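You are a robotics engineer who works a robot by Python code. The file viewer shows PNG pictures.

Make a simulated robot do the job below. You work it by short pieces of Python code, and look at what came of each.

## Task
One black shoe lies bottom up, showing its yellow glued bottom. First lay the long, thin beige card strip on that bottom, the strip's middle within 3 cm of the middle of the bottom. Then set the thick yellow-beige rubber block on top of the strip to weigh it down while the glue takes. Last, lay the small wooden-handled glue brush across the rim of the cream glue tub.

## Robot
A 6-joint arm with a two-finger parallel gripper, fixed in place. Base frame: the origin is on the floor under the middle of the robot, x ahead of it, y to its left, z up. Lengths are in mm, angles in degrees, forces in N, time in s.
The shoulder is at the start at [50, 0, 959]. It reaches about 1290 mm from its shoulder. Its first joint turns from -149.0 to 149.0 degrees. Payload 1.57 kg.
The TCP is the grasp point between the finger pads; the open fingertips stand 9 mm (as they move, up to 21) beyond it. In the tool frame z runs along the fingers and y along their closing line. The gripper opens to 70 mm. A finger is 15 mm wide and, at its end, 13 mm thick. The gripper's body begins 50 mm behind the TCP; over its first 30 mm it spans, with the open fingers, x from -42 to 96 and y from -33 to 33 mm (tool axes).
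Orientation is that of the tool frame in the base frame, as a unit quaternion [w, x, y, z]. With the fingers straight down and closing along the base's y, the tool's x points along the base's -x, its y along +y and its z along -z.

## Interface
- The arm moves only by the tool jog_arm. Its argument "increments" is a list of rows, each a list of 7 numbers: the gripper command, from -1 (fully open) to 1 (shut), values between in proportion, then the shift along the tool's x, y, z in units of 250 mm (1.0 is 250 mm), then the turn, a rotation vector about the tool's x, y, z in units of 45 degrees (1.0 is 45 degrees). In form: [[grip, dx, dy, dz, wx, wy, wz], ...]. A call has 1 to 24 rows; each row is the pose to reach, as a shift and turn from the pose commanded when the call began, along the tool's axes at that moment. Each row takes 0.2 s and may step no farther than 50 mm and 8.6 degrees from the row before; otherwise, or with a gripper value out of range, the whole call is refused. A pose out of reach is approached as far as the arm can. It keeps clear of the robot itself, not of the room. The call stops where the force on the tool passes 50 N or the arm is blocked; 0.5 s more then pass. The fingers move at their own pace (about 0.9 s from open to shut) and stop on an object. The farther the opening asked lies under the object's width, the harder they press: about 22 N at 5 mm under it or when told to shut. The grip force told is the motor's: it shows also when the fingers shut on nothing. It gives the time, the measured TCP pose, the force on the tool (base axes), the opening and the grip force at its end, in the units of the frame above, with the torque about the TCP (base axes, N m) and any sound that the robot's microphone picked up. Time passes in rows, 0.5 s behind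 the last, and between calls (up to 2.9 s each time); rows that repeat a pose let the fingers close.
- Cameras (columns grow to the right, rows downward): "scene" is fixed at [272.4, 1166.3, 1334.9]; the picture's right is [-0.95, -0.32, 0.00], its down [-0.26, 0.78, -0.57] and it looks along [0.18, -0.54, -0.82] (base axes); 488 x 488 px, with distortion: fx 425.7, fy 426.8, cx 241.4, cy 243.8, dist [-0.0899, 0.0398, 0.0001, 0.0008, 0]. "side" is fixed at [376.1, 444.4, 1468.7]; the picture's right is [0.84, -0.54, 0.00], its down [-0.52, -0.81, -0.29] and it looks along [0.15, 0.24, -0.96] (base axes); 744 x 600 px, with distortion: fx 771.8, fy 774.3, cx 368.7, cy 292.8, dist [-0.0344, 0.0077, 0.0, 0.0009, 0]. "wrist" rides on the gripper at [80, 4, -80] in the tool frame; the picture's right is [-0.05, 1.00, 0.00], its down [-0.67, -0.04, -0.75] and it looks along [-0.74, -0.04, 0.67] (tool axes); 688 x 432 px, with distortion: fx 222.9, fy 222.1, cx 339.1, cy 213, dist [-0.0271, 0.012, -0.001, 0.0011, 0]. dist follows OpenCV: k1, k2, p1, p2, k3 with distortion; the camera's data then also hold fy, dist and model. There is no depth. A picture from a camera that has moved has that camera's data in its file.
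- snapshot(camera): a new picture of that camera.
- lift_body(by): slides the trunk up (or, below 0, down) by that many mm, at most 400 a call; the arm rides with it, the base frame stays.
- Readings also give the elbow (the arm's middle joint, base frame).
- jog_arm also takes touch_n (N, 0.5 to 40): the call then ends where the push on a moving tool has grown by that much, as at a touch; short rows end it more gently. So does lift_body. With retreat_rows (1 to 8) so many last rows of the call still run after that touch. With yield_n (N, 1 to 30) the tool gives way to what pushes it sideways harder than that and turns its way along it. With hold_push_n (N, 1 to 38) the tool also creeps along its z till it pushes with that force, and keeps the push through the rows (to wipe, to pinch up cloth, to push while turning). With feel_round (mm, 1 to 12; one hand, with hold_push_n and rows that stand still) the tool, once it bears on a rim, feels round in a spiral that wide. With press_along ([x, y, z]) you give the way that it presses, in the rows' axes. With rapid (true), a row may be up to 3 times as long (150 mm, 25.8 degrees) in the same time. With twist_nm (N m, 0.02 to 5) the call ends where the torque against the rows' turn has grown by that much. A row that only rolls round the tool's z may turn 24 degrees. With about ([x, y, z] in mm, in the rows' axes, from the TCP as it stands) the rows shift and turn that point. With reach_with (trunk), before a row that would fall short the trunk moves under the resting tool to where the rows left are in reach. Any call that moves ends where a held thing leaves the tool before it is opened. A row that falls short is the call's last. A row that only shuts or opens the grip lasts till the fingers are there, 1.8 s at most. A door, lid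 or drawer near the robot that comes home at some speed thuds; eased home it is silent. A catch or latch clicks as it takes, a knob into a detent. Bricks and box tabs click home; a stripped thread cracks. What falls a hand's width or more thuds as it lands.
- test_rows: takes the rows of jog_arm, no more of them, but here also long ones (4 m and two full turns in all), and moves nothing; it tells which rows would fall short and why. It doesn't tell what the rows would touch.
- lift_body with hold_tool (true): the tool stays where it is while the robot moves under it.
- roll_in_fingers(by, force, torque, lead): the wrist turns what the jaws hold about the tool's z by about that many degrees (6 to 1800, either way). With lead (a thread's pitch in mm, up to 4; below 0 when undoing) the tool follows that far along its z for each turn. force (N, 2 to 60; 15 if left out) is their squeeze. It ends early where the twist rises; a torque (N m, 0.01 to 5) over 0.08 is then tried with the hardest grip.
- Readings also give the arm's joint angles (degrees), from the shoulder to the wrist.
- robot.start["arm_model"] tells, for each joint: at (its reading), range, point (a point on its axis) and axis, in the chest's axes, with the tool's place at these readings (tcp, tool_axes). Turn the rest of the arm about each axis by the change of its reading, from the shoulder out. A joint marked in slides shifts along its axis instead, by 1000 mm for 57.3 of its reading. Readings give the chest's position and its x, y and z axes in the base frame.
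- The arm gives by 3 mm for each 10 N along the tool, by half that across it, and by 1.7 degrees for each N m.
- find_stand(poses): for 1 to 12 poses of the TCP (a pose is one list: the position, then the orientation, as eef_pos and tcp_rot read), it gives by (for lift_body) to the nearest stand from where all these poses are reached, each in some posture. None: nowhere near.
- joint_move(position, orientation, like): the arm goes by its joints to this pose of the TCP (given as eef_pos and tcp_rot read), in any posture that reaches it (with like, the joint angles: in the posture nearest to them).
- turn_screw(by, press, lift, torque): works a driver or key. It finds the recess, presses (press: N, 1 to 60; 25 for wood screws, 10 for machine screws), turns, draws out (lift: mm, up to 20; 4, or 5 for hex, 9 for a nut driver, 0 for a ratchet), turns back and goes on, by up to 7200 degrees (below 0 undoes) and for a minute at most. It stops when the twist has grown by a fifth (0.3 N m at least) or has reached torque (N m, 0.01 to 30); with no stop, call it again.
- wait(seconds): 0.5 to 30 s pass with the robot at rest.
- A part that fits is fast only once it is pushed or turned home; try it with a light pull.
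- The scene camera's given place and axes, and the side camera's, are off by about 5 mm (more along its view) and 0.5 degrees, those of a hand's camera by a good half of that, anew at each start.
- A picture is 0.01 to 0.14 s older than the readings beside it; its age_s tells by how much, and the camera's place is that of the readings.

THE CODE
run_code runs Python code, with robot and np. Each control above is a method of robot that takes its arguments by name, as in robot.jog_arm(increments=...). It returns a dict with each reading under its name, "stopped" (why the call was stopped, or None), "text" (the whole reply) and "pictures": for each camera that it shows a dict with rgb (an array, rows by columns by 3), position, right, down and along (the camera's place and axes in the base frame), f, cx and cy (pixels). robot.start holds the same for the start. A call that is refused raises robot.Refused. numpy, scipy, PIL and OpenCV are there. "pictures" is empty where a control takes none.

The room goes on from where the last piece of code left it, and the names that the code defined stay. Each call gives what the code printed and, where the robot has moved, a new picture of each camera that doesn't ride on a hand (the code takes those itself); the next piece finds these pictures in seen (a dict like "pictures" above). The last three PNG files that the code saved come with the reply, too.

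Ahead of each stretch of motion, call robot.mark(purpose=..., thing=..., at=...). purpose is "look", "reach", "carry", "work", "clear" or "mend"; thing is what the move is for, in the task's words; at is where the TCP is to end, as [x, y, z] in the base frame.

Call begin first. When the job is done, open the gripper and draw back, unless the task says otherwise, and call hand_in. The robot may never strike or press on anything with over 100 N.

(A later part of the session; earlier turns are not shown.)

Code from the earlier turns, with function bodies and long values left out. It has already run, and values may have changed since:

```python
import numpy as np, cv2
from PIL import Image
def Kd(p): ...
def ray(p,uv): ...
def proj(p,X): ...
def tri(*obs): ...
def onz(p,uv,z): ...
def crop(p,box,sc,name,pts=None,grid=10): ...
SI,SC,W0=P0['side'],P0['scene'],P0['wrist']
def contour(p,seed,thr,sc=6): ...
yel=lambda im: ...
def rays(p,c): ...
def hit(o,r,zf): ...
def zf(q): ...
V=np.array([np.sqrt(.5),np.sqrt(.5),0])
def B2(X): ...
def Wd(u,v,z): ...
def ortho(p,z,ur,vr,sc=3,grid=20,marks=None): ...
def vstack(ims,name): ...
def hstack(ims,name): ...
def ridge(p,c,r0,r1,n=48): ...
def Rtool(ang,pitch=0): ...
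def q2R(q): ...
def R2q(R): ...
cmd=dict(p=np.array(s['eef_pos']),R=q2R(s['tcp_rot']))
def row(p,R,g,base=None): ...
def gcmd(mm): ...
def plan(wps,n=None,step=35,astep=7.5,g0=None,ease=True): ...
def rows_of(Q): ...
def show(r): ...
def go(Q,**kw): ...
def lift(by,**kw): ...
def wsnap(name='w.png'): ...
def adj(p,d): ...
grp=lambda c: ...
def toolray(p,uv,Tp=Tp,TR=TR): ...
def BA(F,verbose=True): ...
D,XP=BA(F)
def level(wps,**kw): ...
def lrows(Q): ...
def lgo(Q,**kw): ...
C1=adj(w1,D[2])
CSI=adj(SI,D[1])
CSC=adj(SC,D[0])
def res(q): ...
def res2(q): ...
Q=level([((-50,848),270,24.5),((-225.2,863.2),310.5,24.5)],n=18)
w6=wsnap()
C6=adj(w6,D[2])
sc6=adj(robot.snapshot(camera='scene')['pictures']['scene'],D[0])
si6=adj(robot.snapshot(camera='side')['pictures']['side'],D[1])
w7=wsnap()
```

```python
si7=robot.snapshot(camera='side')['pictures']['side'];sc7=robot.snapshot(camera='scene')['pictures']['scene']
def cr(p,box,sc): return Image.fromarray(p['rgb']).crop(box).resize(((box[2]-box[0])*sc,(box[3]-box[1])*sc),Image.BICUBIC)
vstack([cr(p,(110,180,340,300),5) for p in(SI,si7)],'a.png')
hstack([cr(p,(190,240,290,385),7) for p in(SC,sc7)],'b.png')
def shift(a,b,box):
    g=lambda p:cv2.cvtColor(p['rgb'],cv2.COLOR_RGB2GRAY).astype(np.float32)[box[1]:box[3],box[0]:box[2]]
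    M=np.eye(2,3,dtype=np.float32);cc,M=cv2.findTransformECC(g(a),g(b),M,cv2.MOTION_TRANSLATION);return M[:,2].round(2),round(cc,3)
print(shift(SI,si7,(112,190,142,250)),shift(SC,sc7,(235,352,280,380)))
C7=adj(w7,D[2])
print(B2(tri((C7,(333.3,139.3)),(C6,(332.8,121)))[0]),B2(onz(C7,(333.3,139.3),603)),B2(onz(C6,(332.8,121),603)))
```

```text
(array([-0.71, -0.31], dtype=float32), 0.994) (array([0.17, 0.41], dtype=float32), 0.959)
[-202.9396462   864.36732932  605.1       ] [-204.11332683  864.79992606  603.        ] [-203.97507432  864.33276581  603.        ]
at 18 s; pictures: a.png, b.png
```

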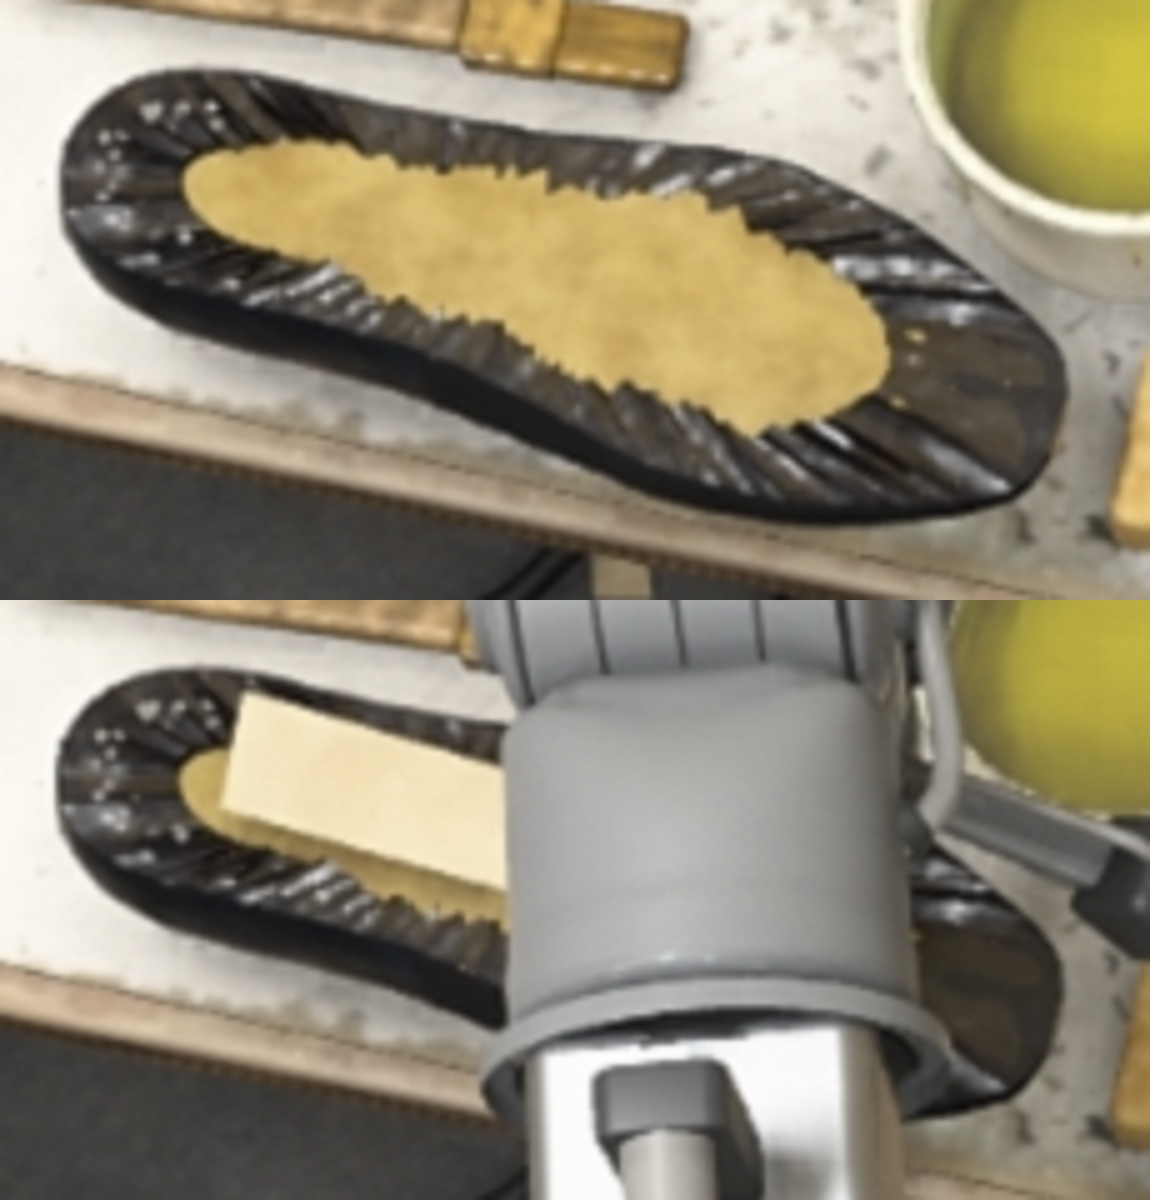

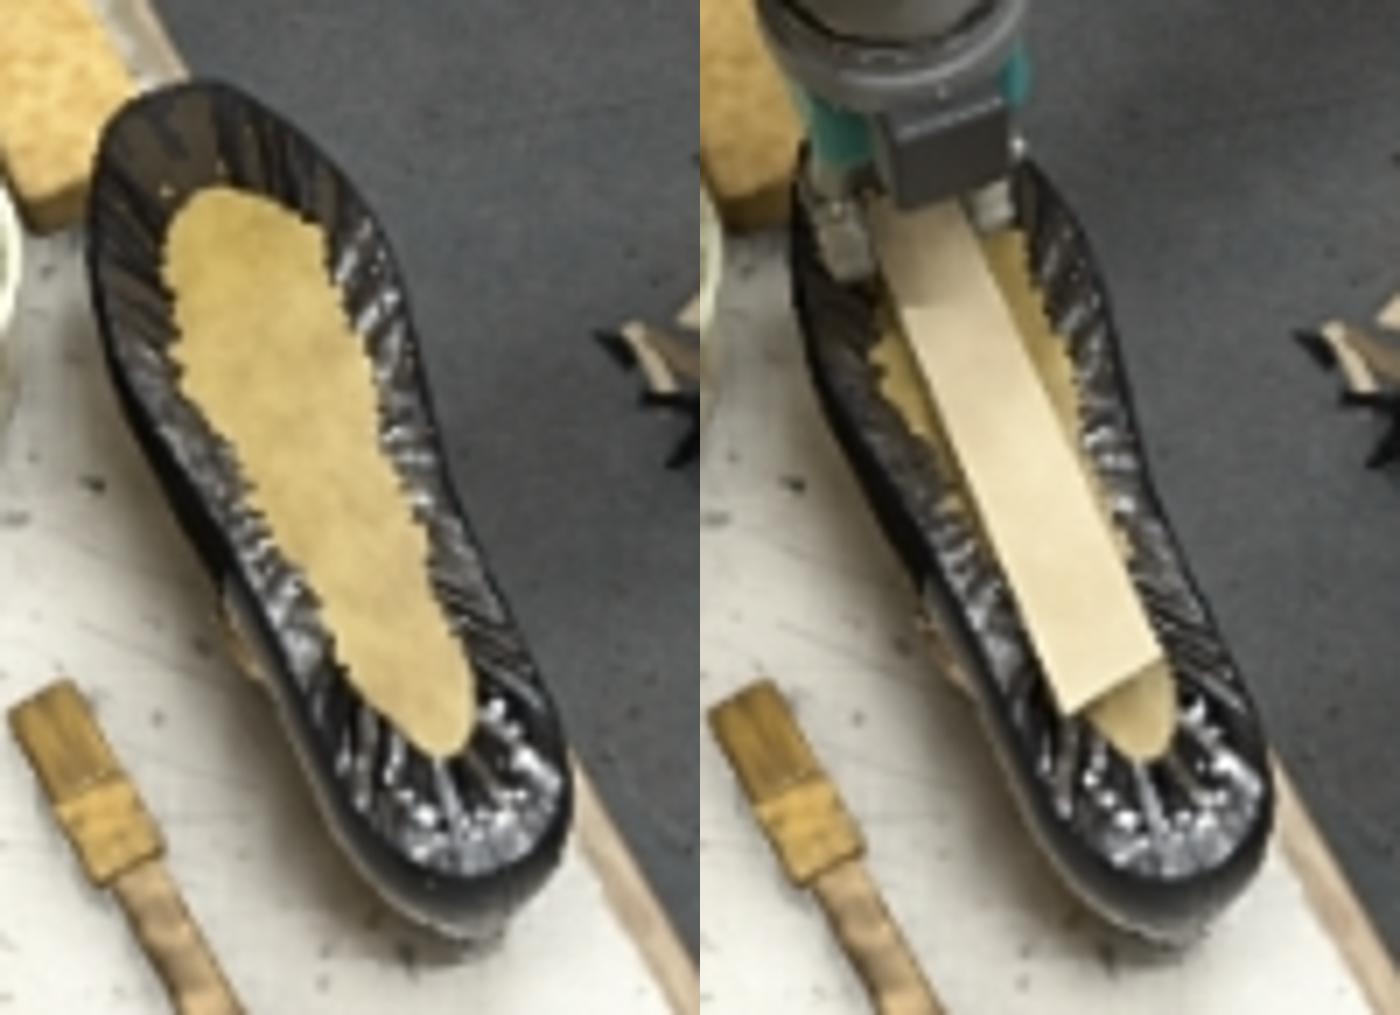

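```python
robot.mark(purpose='clear',thing='beige card strip',at=list(map(float,cmd['p'])))
r=robot.jog_arm(increments=[[gcmd(36),0,0,0,0,0,0],[-1,0,0,0,0,0,0]]);cmd['g']=70;print(r['text'])
cmd['p']=np.array(r['eef_pos']);cmd['R']=q2R(r['tcp_rot'])
w8=wsnap()
sc8=robot.snapshot(camera='scene')['pictures']['scene'];hstack([cr(p,(190,240,290,385),7) for p in(sc7,sc8)],'b.png')
vstack([ortho(p,547,(-200,0),(820,930),5,grid=10) for p in(CSI,CSC,C1)],'a.png')
```

```text
clock: 19.5
eef_pos: [451.9, 768.2, 628.2]
tcp_rot: [0.0, 0.907, -0.42, -0.002]
contact_force: [0.1, -0.7, 0.2]
mean force: [0.12, -0.16, -0.01]
wrist_torque: [0.0, 0.01, 0.02]
opening: 69.8
gripper_force: 0.0
joint angles: [-62.4, 0.0, 11.1, 11.1, 0.1, -90.1, -67.9]
elbow: [401.4, 681.0, 816.1]
joints allow a turn about the tool's z of: [240.0, -100.0]
trunk travel left (down, up): [-309.0, 661.0]
chest position: [-0.5, 0.2, 814.2]
chest axes: [[1.0, 0.0001, 0.0], [-0.0001, 1.0, -0.0001], [0.0, 0.0001, 1.0]]
at 20 s; pictures: scene, side, w.png, b.png, a.png
```

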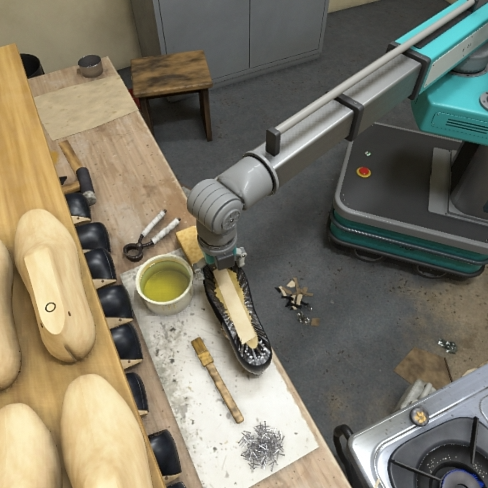

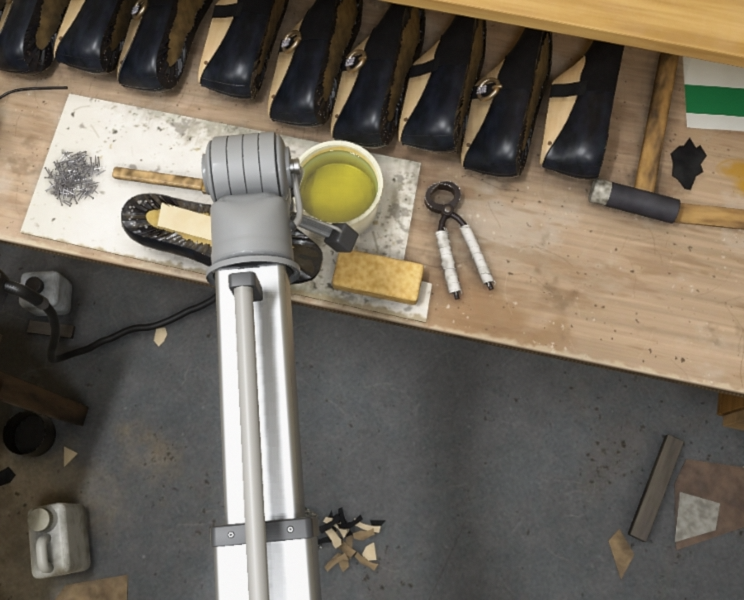

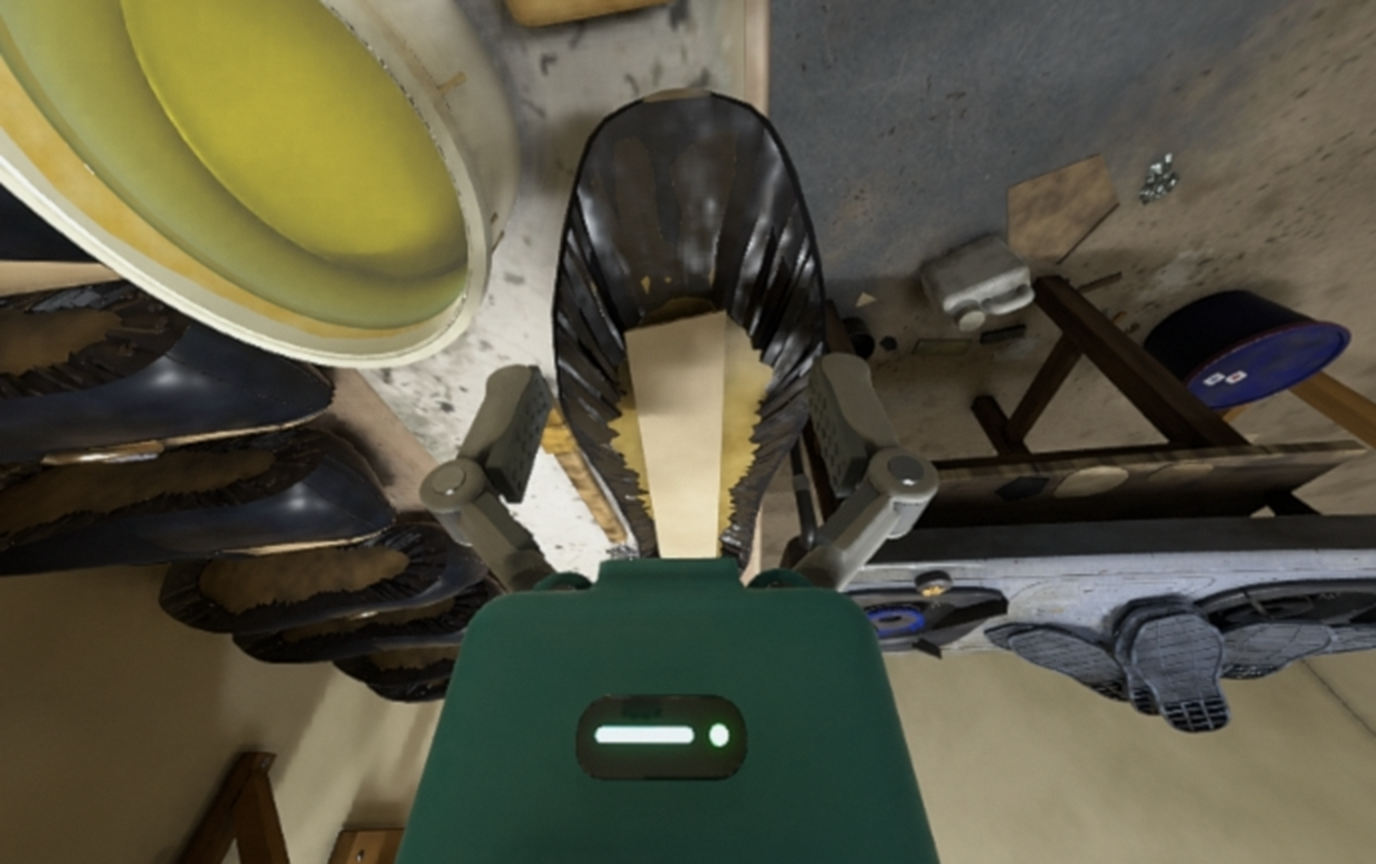

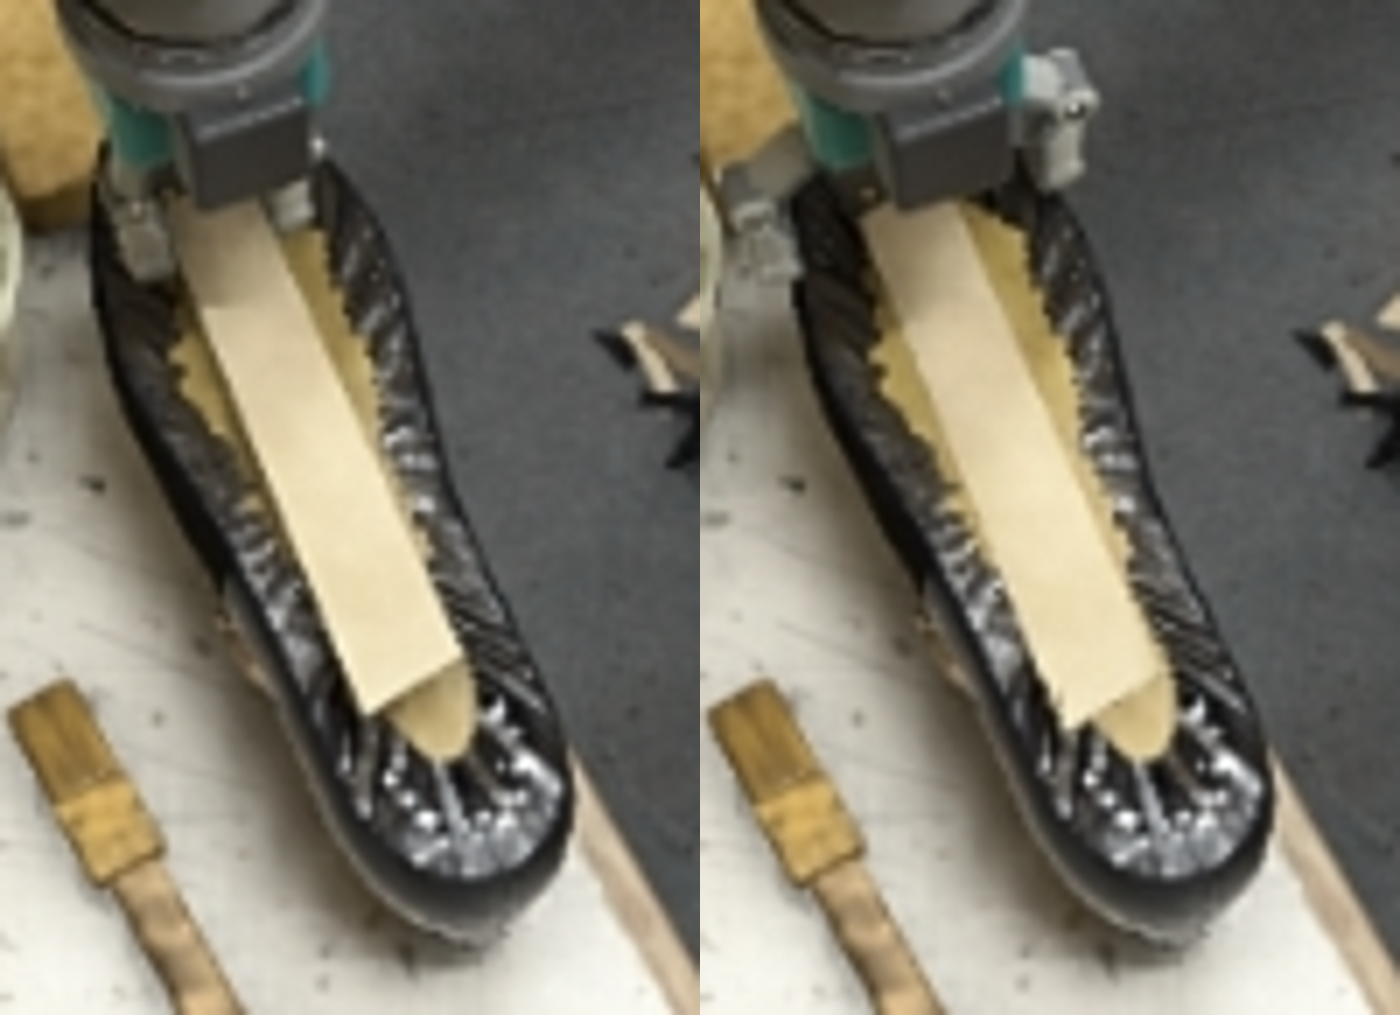

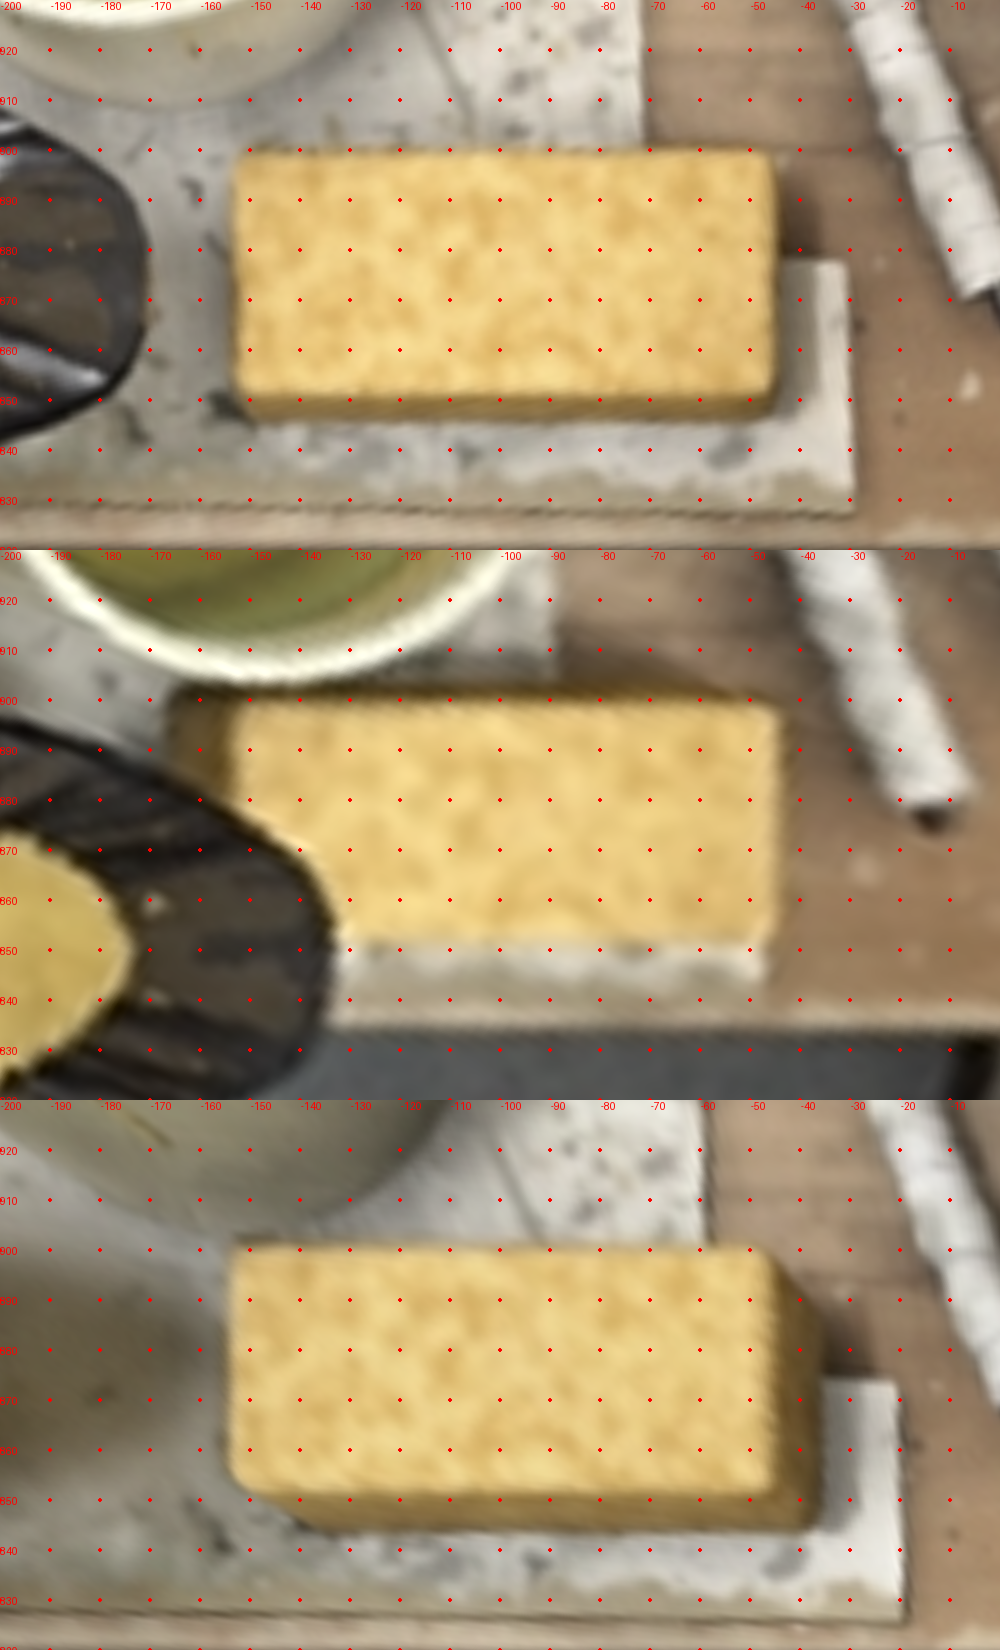

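```python
robot.mark(purpose='reach',thing='yellow-beige rubber block',at=list(map(float,Wd(-99,875.5,543))))
Q=level([((-99,875.5),315,70)],n=7)
r=lgo(Q)
w9=wsnap();C9=adj(w9,D[2])
si9=adj(robot.snapshot(camera='side')['pictures']['side'],D[1]);sc9=adj(robot.snapshot(camera='scene')['pictures']['scene'],D[0])
vstack([ortho(p,604,(-440,-140),(800,930),4) for p in(si9,sc9)],'b.png')
ortho(C9,547,(-200,0),(820,930),5,grid=10).save('a.png')
```

```text
clock: 21.3
eef_pos: [550.2, 691.2, 627.9]
tcp_rot: [0.003, 0.924, -0.383, -0.001]
contact_force: [0.4, -0.2, -0.6]
wrist_torque: [-0.03, 0.03, 0.02]
opening: 69.8
gripper_force: 0.1
joint angles: [-54.1, 0.0, 10.7, 10.7, 0.1, -90.4, -80.9]
elbow: [493.2, 609.2, 815.8]
joints allow a turn about the tool's z of: [250.0, -90.0]
trunk travel left (down, up): [-309.0, 661.0]
chest position: [-0.5, 0.2, 814.2]
chest axes: [[1.0, 0.0001, -0.0001], [-0.0001, 1.0, -0.0001], [0.0001, 0.0001, 1.0]]
uvz [-99.7 877.8 627.9] ang 315.0
at 21 s; pictures: scene, side, w.png, b.png, a.png
```

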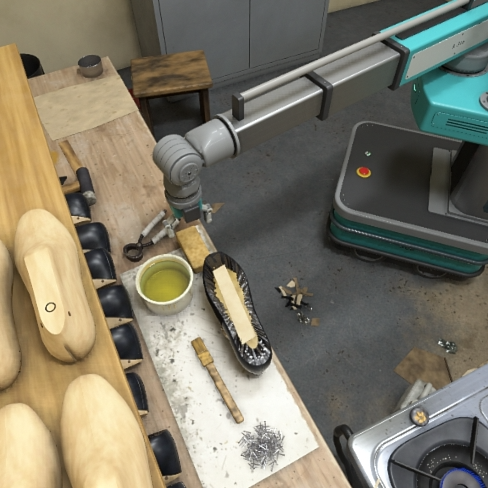

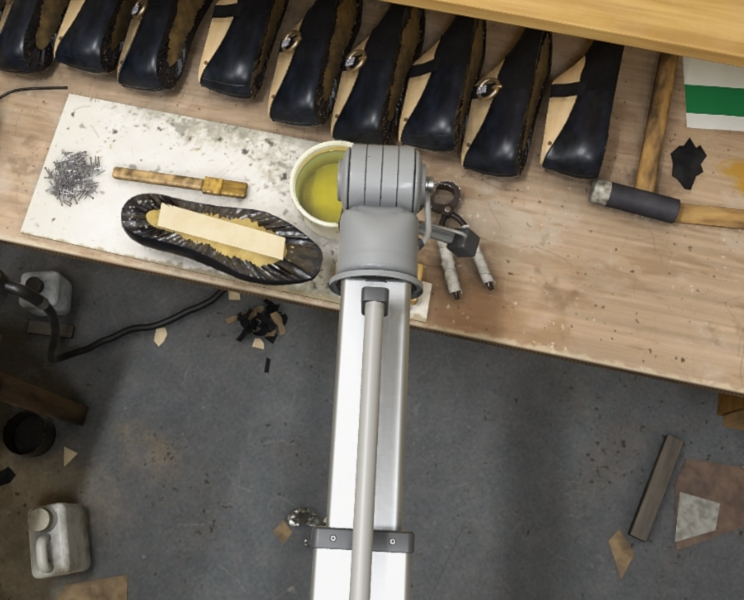

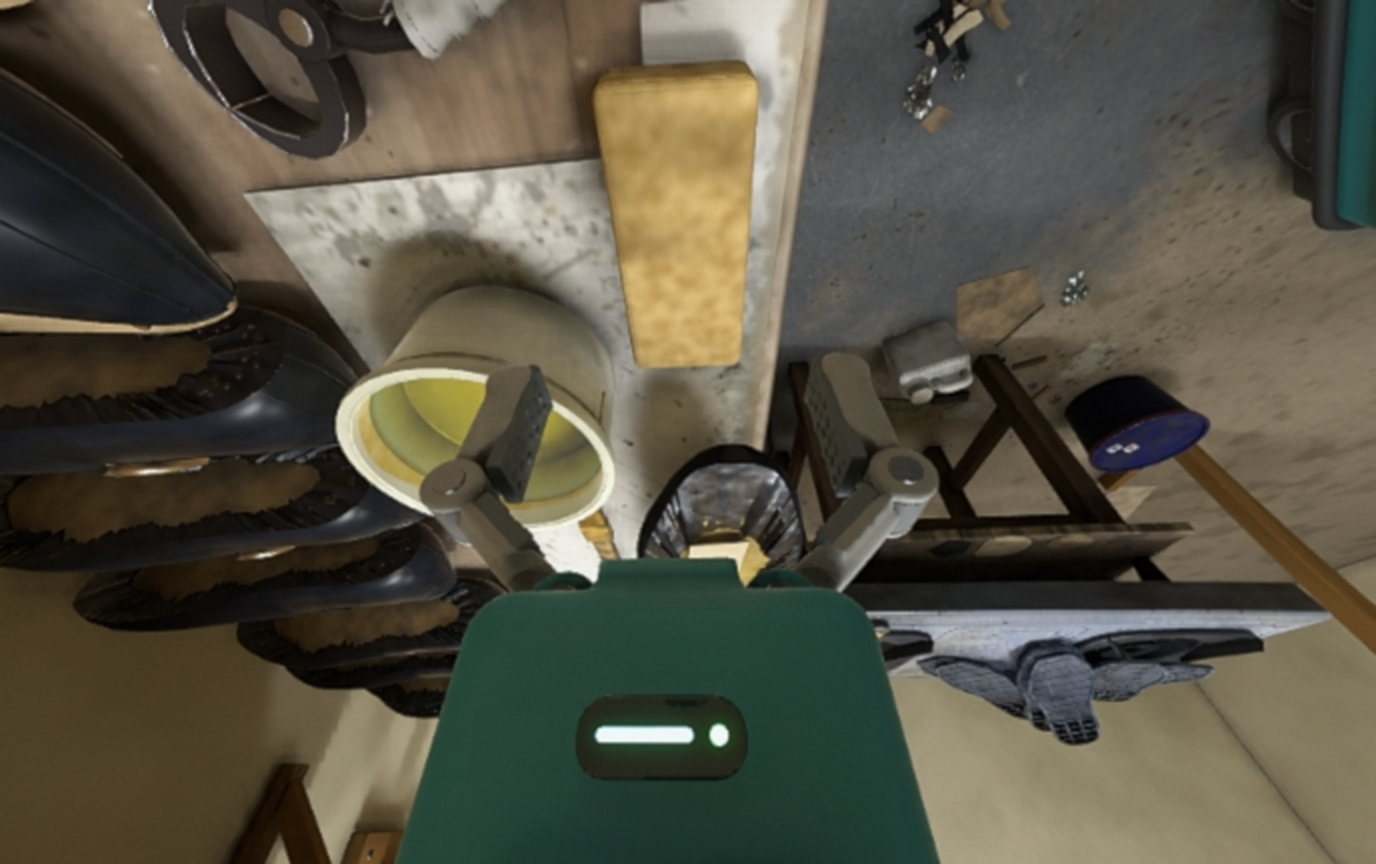

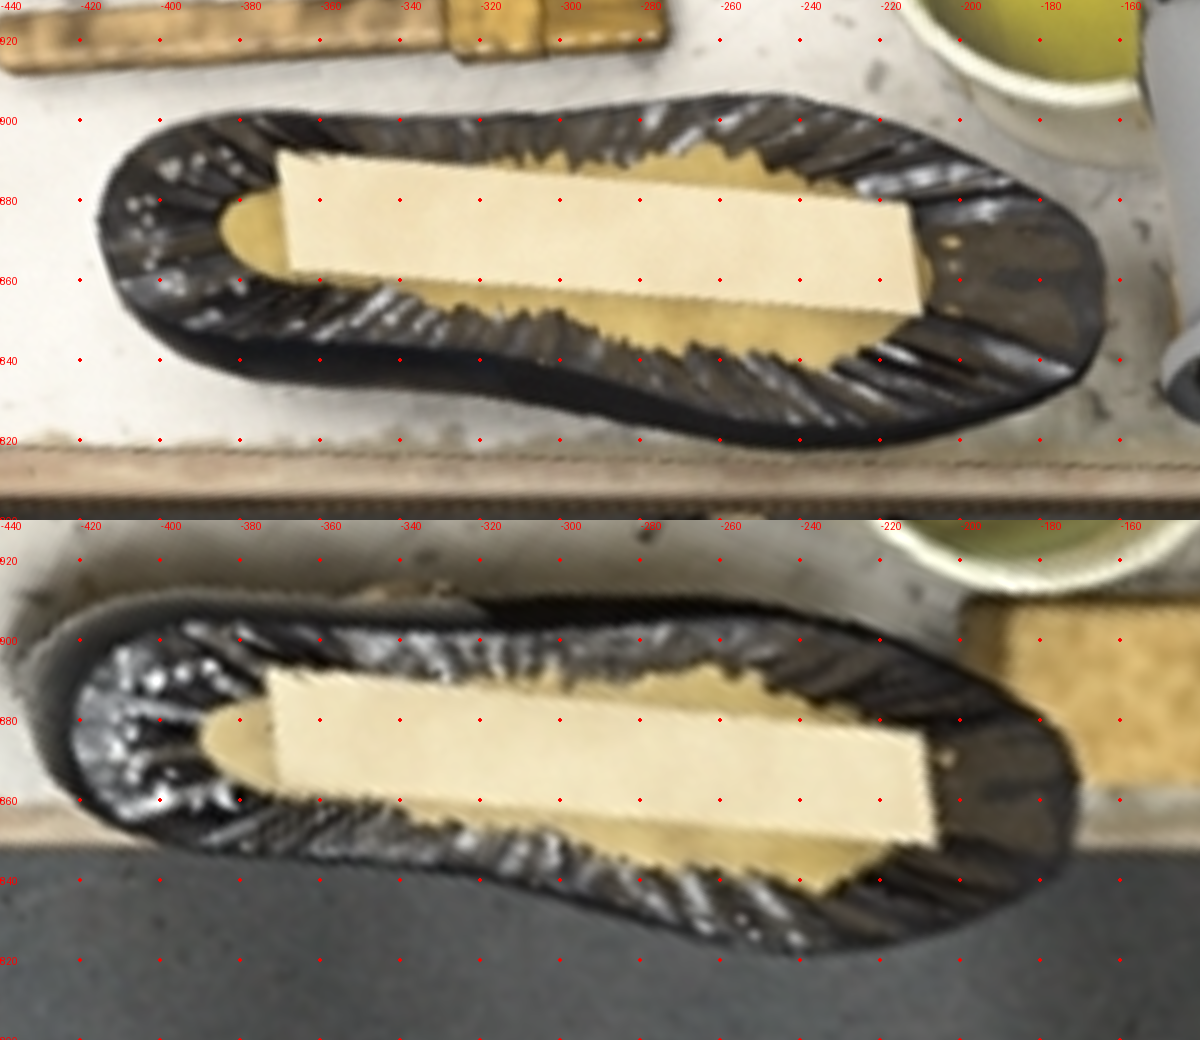

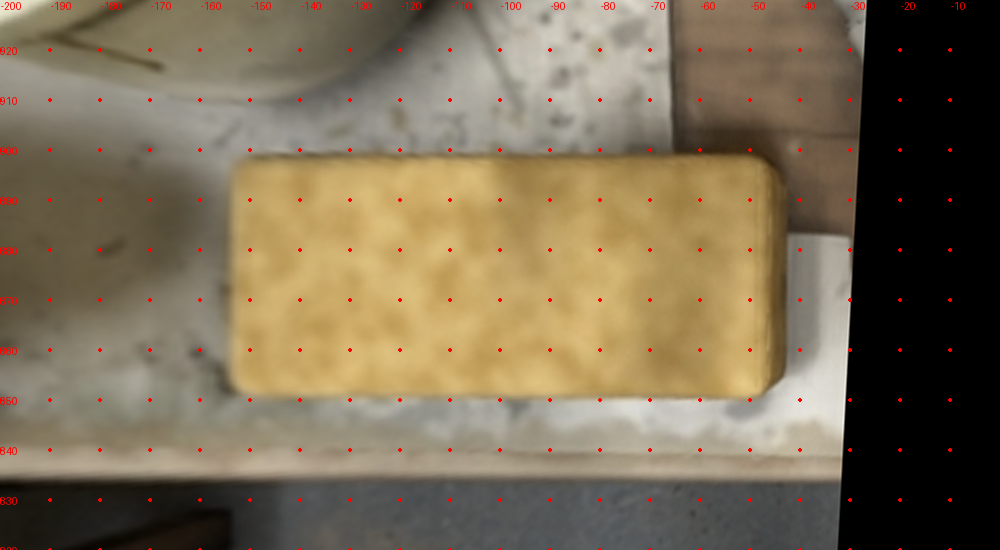

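```python
r=lift(543.5-cmd['p'][2])
e=B2(cmd['p'])[1]-875.2
print('v error',e)
if r['stopped'] is None and abs(cmd['p'][2]-543.5)<3:
    dy=float(np.clip(e,-3,3))/250   # tool y is -v here
    print(cmd['R'].apply([0,1,0])@V)
    r=robot.jog_arm(increments=[[gcmd(58),0,dy,0,0,0,0],[gcmd(44),0,dy,0,0,0,0],[gcmd(44),0,dy,0,0,0,0]]);cmd['g']=44;print(r['text'])
    cmd['p']=np.array(r['eef_pos']);cmd['R']=q2R(r['tcp_rot']);print(B2(cmd['p']))
w10=wsnap()
```

```text
clock: 22.8
eef_pos: [550.9, 691.2, 544.0]
tcp_rot: [0.003, 0.924, -0.383, -0.001]
contact_force: [0.2, 0.1, -0.2]
wrist_torque: [0.01, 0.03, 0.03]
opening: 69.8
gripper_force: 0.1
joint angles: [-54.1, 0.0, 10.7, 10.7, 0.0, -90.4, -80.8]
elbow: [494.5, 610.7, 730.5]
trunk travel left (down, up): [-225.0, 745.0]
chest position: [0.0, 0.2, 729.5]
chest axes: [[1.0, 0.0, -0.0001], [0.0, 1.0, -0.0001], [0.0001, 0.0001, 1.0]]
uvz [-99.2 878.3 544. ]
v error 3.0973329118107813
-0.999979988614663
clock: 24.0
eef_pos: [547.5, 687.3, 544.5]
tcp_rot: [0.003, 0.924, -0.383, -0.001]
contact_force: [0.3, 0.3, 1.5]
mean force: [0.21, 0.5, 1.48]
wrist_torque: [0.0, 0.03, 0.01]
opening: 49.6
gripper_force: 22.1
joint angles: [-54.2, 0.0, 10.6, 10.6, 0.0, -90.4, -80.8]
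elbow: [490.9, 610.1, 729.8]
joints allow a turn about the tool's z of: [250.0, -90.0]
trunk travel left (down, up): [-225.0, 745.0]
chest position: [0.0, 0.1, 729.6]
chest axes: [[1.0, 0.0, 0.0], [0.0, 1.0, 0.0], [0.0, 0.0, 1.0]]
[-98.85352801 873.13545341 544.5       ]
at 24 s; pictures: scene, side, w.png
```

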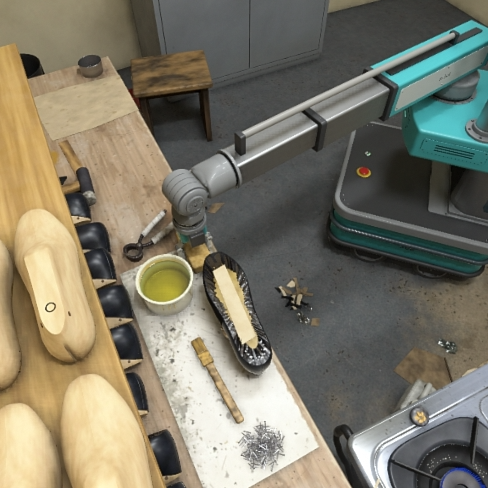

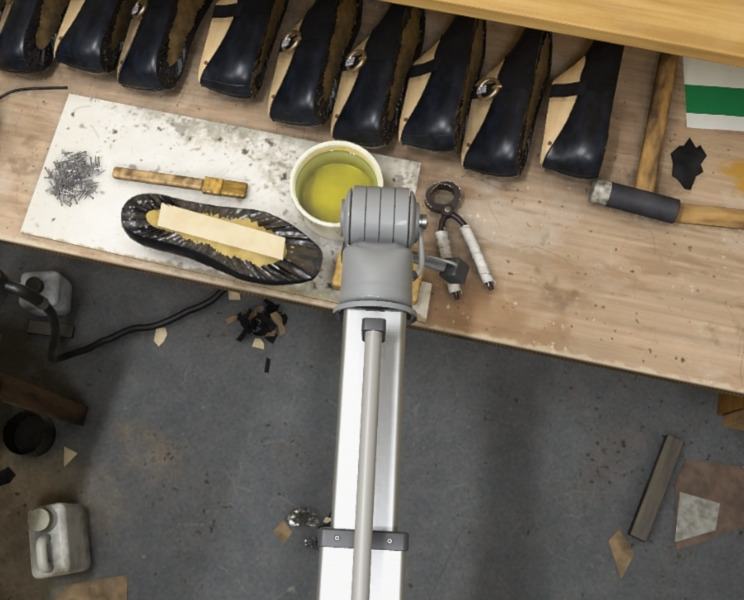

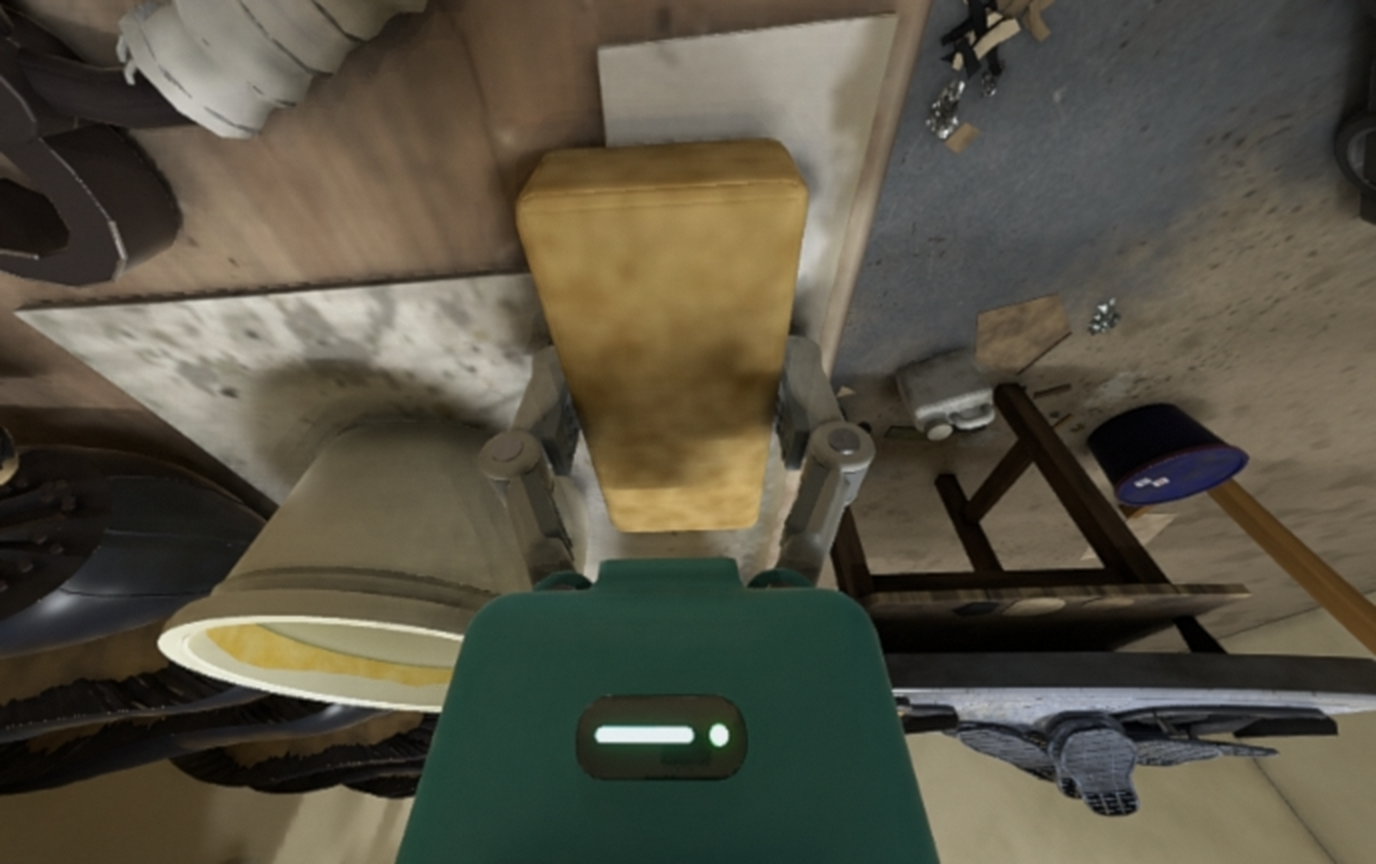

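```python
def prow(Q,p0=0):
    x=cmd['R'].apply([1,0,0]);a0=np.degrees(np.arctan2(x[1],x[0]))%360
    R0=Rtool(a0,p0);out=[]
    for q in Q:
        d=Wd(*q[:3])-cmd['p'];d[2]=187.3*(np.cos(np.radians(p0))-np.cos(np.radians(q[4])))
        out.append([gcmd(q[5])]+list(map(float,R0.inv().apply(d)/250))+list(map(float,(R0.inv()*Rtool(q[3],q[4])).as_rotvec(degrees=True)/45)))
    return out
def pgo(Q,p0=0,**kw):
    rows=prow(Q,p0);t=robot.test_rows(increments=rows)['text']
    if 'every row' not in t: print('NOT MOVED',t);return None
    r=robot.jog_arm(increments=rows,**kw);cmd['g']=Q[-1][5]
    cmd['p']=np.array(r['eef_pos']);cmd['R']=q2R(r['tcp_rot'])
    x=cmd['R'].apply([1,0,0])
    print(r['text']);print('uvz',B2(r['eef_pos']).round(1),'ang',round(np.degrees(np.arctan2(x[1],x[0]))%360,1),'pitch',round(np.degrees(np.arcsin(x[2])),1));return r
robot.mark(purpose='carry',thing='yellow-beige rubber block',at=list(map(float,Wd(-298,870,627))))
r=lift(648-cmd['p'][2])
if r['stopped'] is None and r['opening']>47:
    z=cmd['p'][2]
    Q=plan([((-298,870,z),310.7,3.2,44)],n=10)
    r=pgo(Q)
w11=wsnap();C11=adj(w11,D[2])
si11=adj(robot.snapshot(camera='side')['pictures']['side'],D[1]);sc11=adj(robot.snapshot(camera='scene')['pictures']['scene'],D[0])
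vstack([ortho(p,606,(-440,-140),(800,930),4) for p in(sc11,C11)],'b.png')
```

```text
clock: 25.7
eef_pos: [547.9, 690.1, 646.4]
tcp_rot: [0.003, 0.924, -0.383, -0.002]
contact_force: [-0.3, 0.0, -0.8]
wrist_torque: [0.02, 0.01, -0.02]
opening: 49.6
gripper_force: 21.3
joint angles: [-54.2, 0.0, 10.6, 10.6, 0.0, -90.4, -80.8]
elbow: [488.8, 610.6, 834.3]
trunk travel left (down, up): [-328.0, 642.0]
chest position: [0.0, 0.0, 832.4]
chest axes: [[1.0, 0.0, -0.0001], [0.0, 1.0, -0.0001], [0.0001, 0.0001, 1.0]]
uvz [-100.6  875.4  646.4]
clock: 28.1
eef_pos: [402.7, 824.5, 647.4]
tcp_rot: [0.013, 0.909, -0.416, 0.021]
contact_force: [0.0, -0.7, -0.7]
wrist_torque: [-0.01, -0.02, 0.01]
opening: 49.6
gripper_force: 21.7
joint angles: [-67.3, 0.0, 12.1, 12.1, -2.4, -91.5, -63.6]
elbow: [357.7, 741.9, 831.6]
joints allow a turn about the tool's z of: [230.0, -100.0]
trunk travel left (down, up): [-328.0, 642.0]
chest position: [0.5, 0.2, 834.0]
chest axes: [[1.0, 0.0, -0.0001], [0.0, 1.0, -0.0001], [0.0001, 0.0001, 1.0]]
uvz [-298.3  867.8  647.4] ang 310.8 pitch 2.8
at 28 s; pictures: scene, side, w.png, b.png
```

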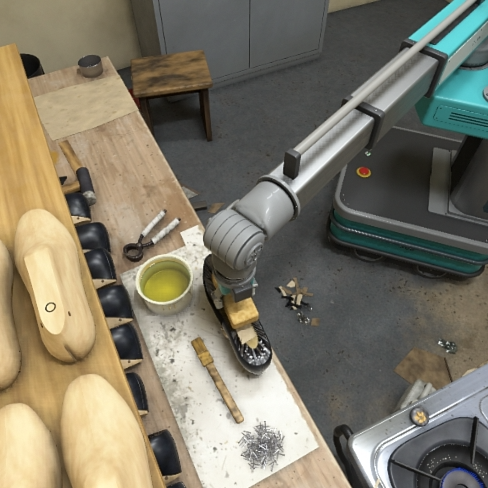

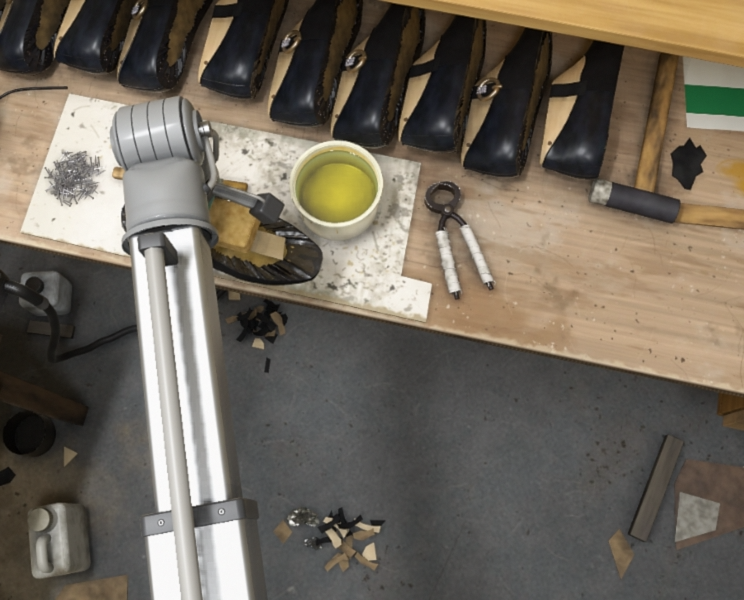

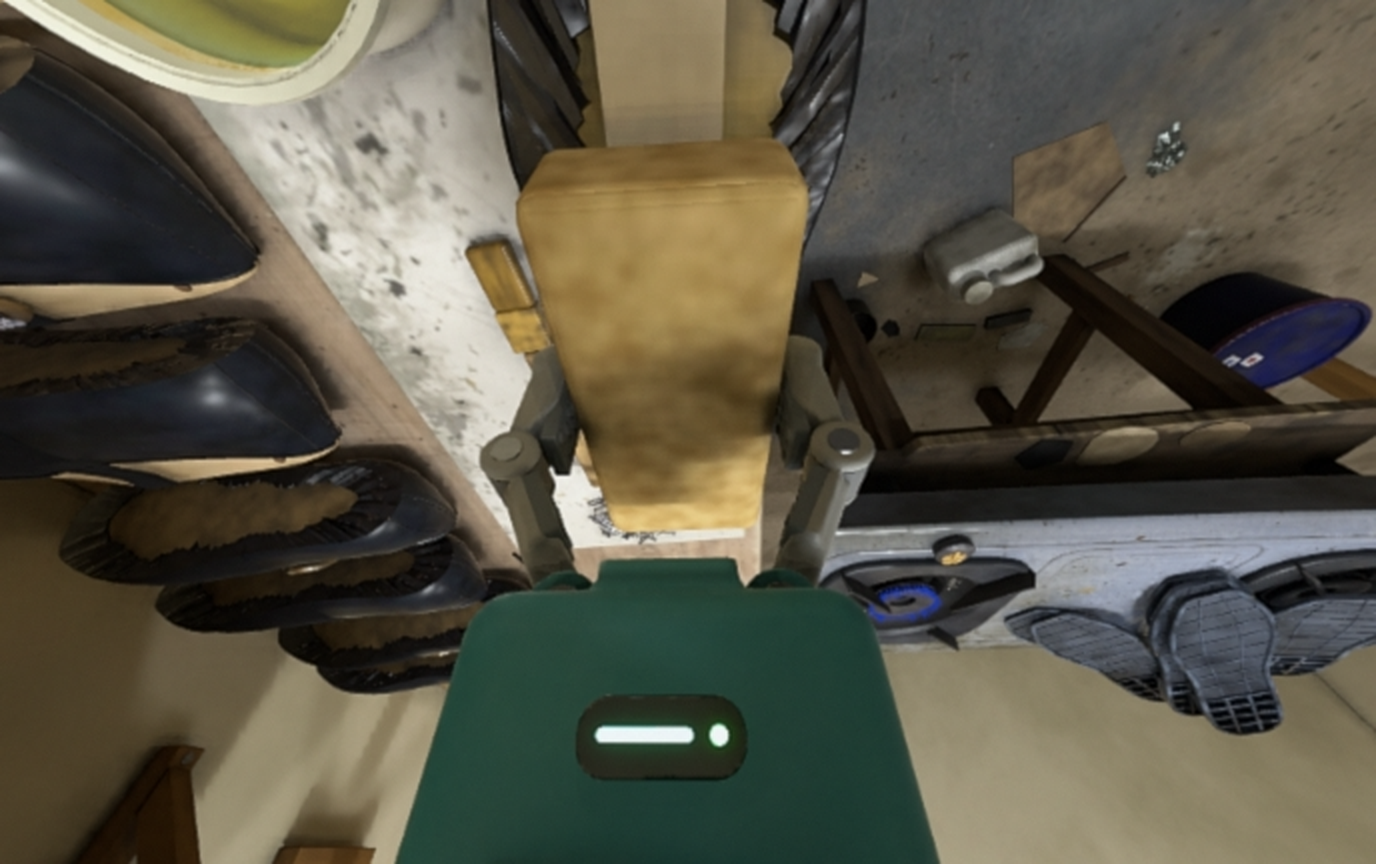

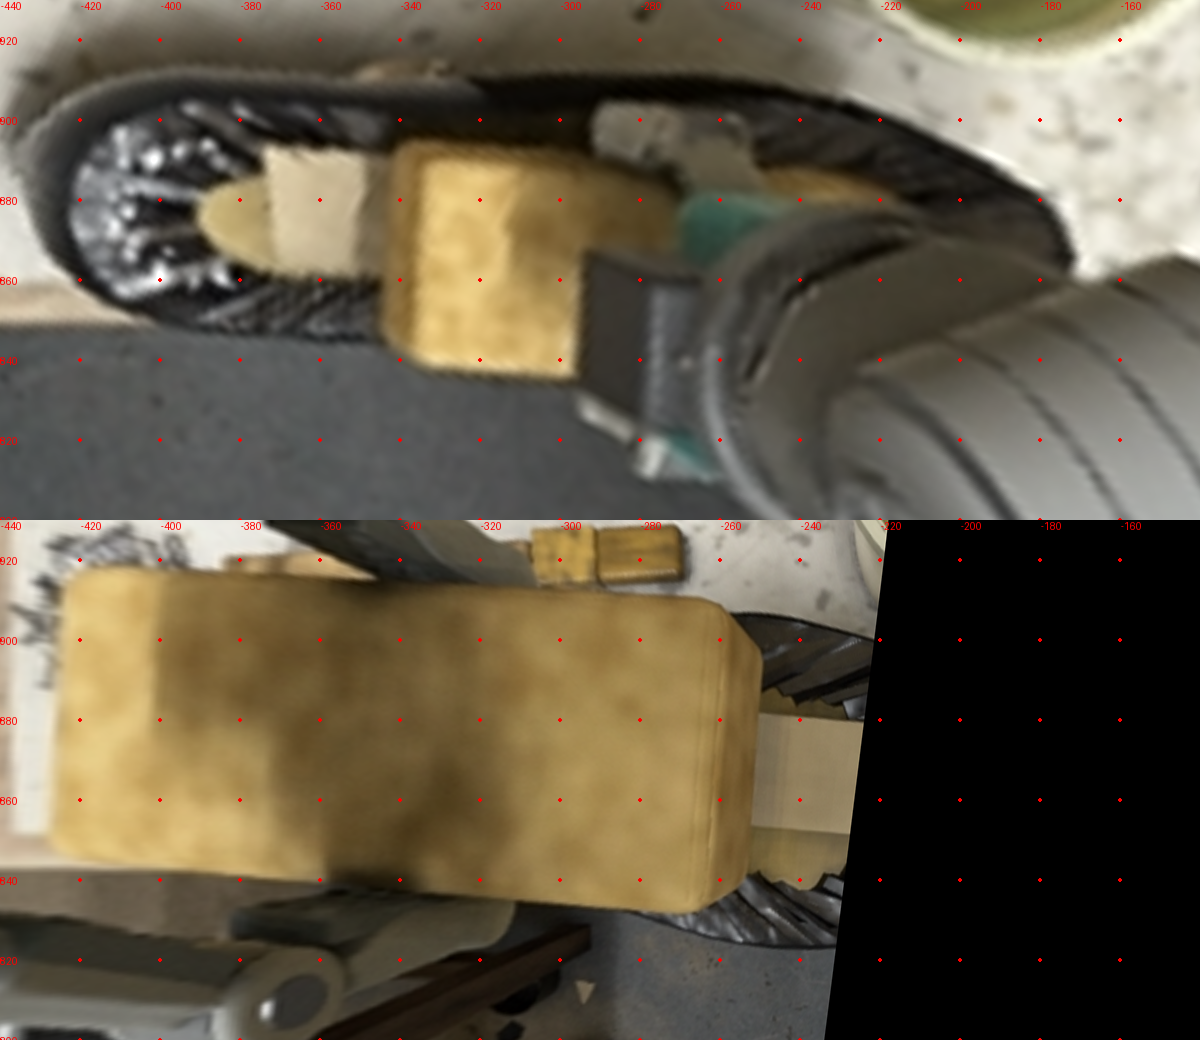

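```python
r=lift(624.5-cmd['p'][2],touch_n=2)
w12=wsnap();C12=adj(w12,D[2])
sc12=robot.snapshot(camera='scene')['pictures']['scene'];hstack([cr(p,(190,240,290,385),7) for p in(sc11,sc12)],'b.png')
print(shift(sc11,sc12,(235,352,280,380)))
```

```text
clock: 30.2
eef_pos: [403.3, 825.5, 627.0]
tcp_rot: [0.013, 0.909, -0.416, 0.021]
contact_force: [0.3, -1.0, -1.8]
wrist_torque: [0.03, 0.0, -0.02]
opening: 49.6
gripper_force: 21.4
joint angles: [-67.3, 0.0, 12.1, 12.1, -2.3, -91.5, -63.6]
elbow: [361.7, 742.5, 811.6]
trunk travel left (down, up): [-308.0, 662.0]
chest position: [-0.6, -0.6, 813.0]
chest axes: [[1.0, 0.0, -0.0001], [0.0, 1.0, -0.0002], [0.0001, 0.0002, 1.0]]
stopped: the force on the tool changed by as much as was asked; the commanded pose is now the measured one
uvz [-298.5  868.9  627. ]
(array([-0.02,  0.02], dtype=float32), 1.0)
at 30 s; pictures: scene, side, w.png, b.png
```

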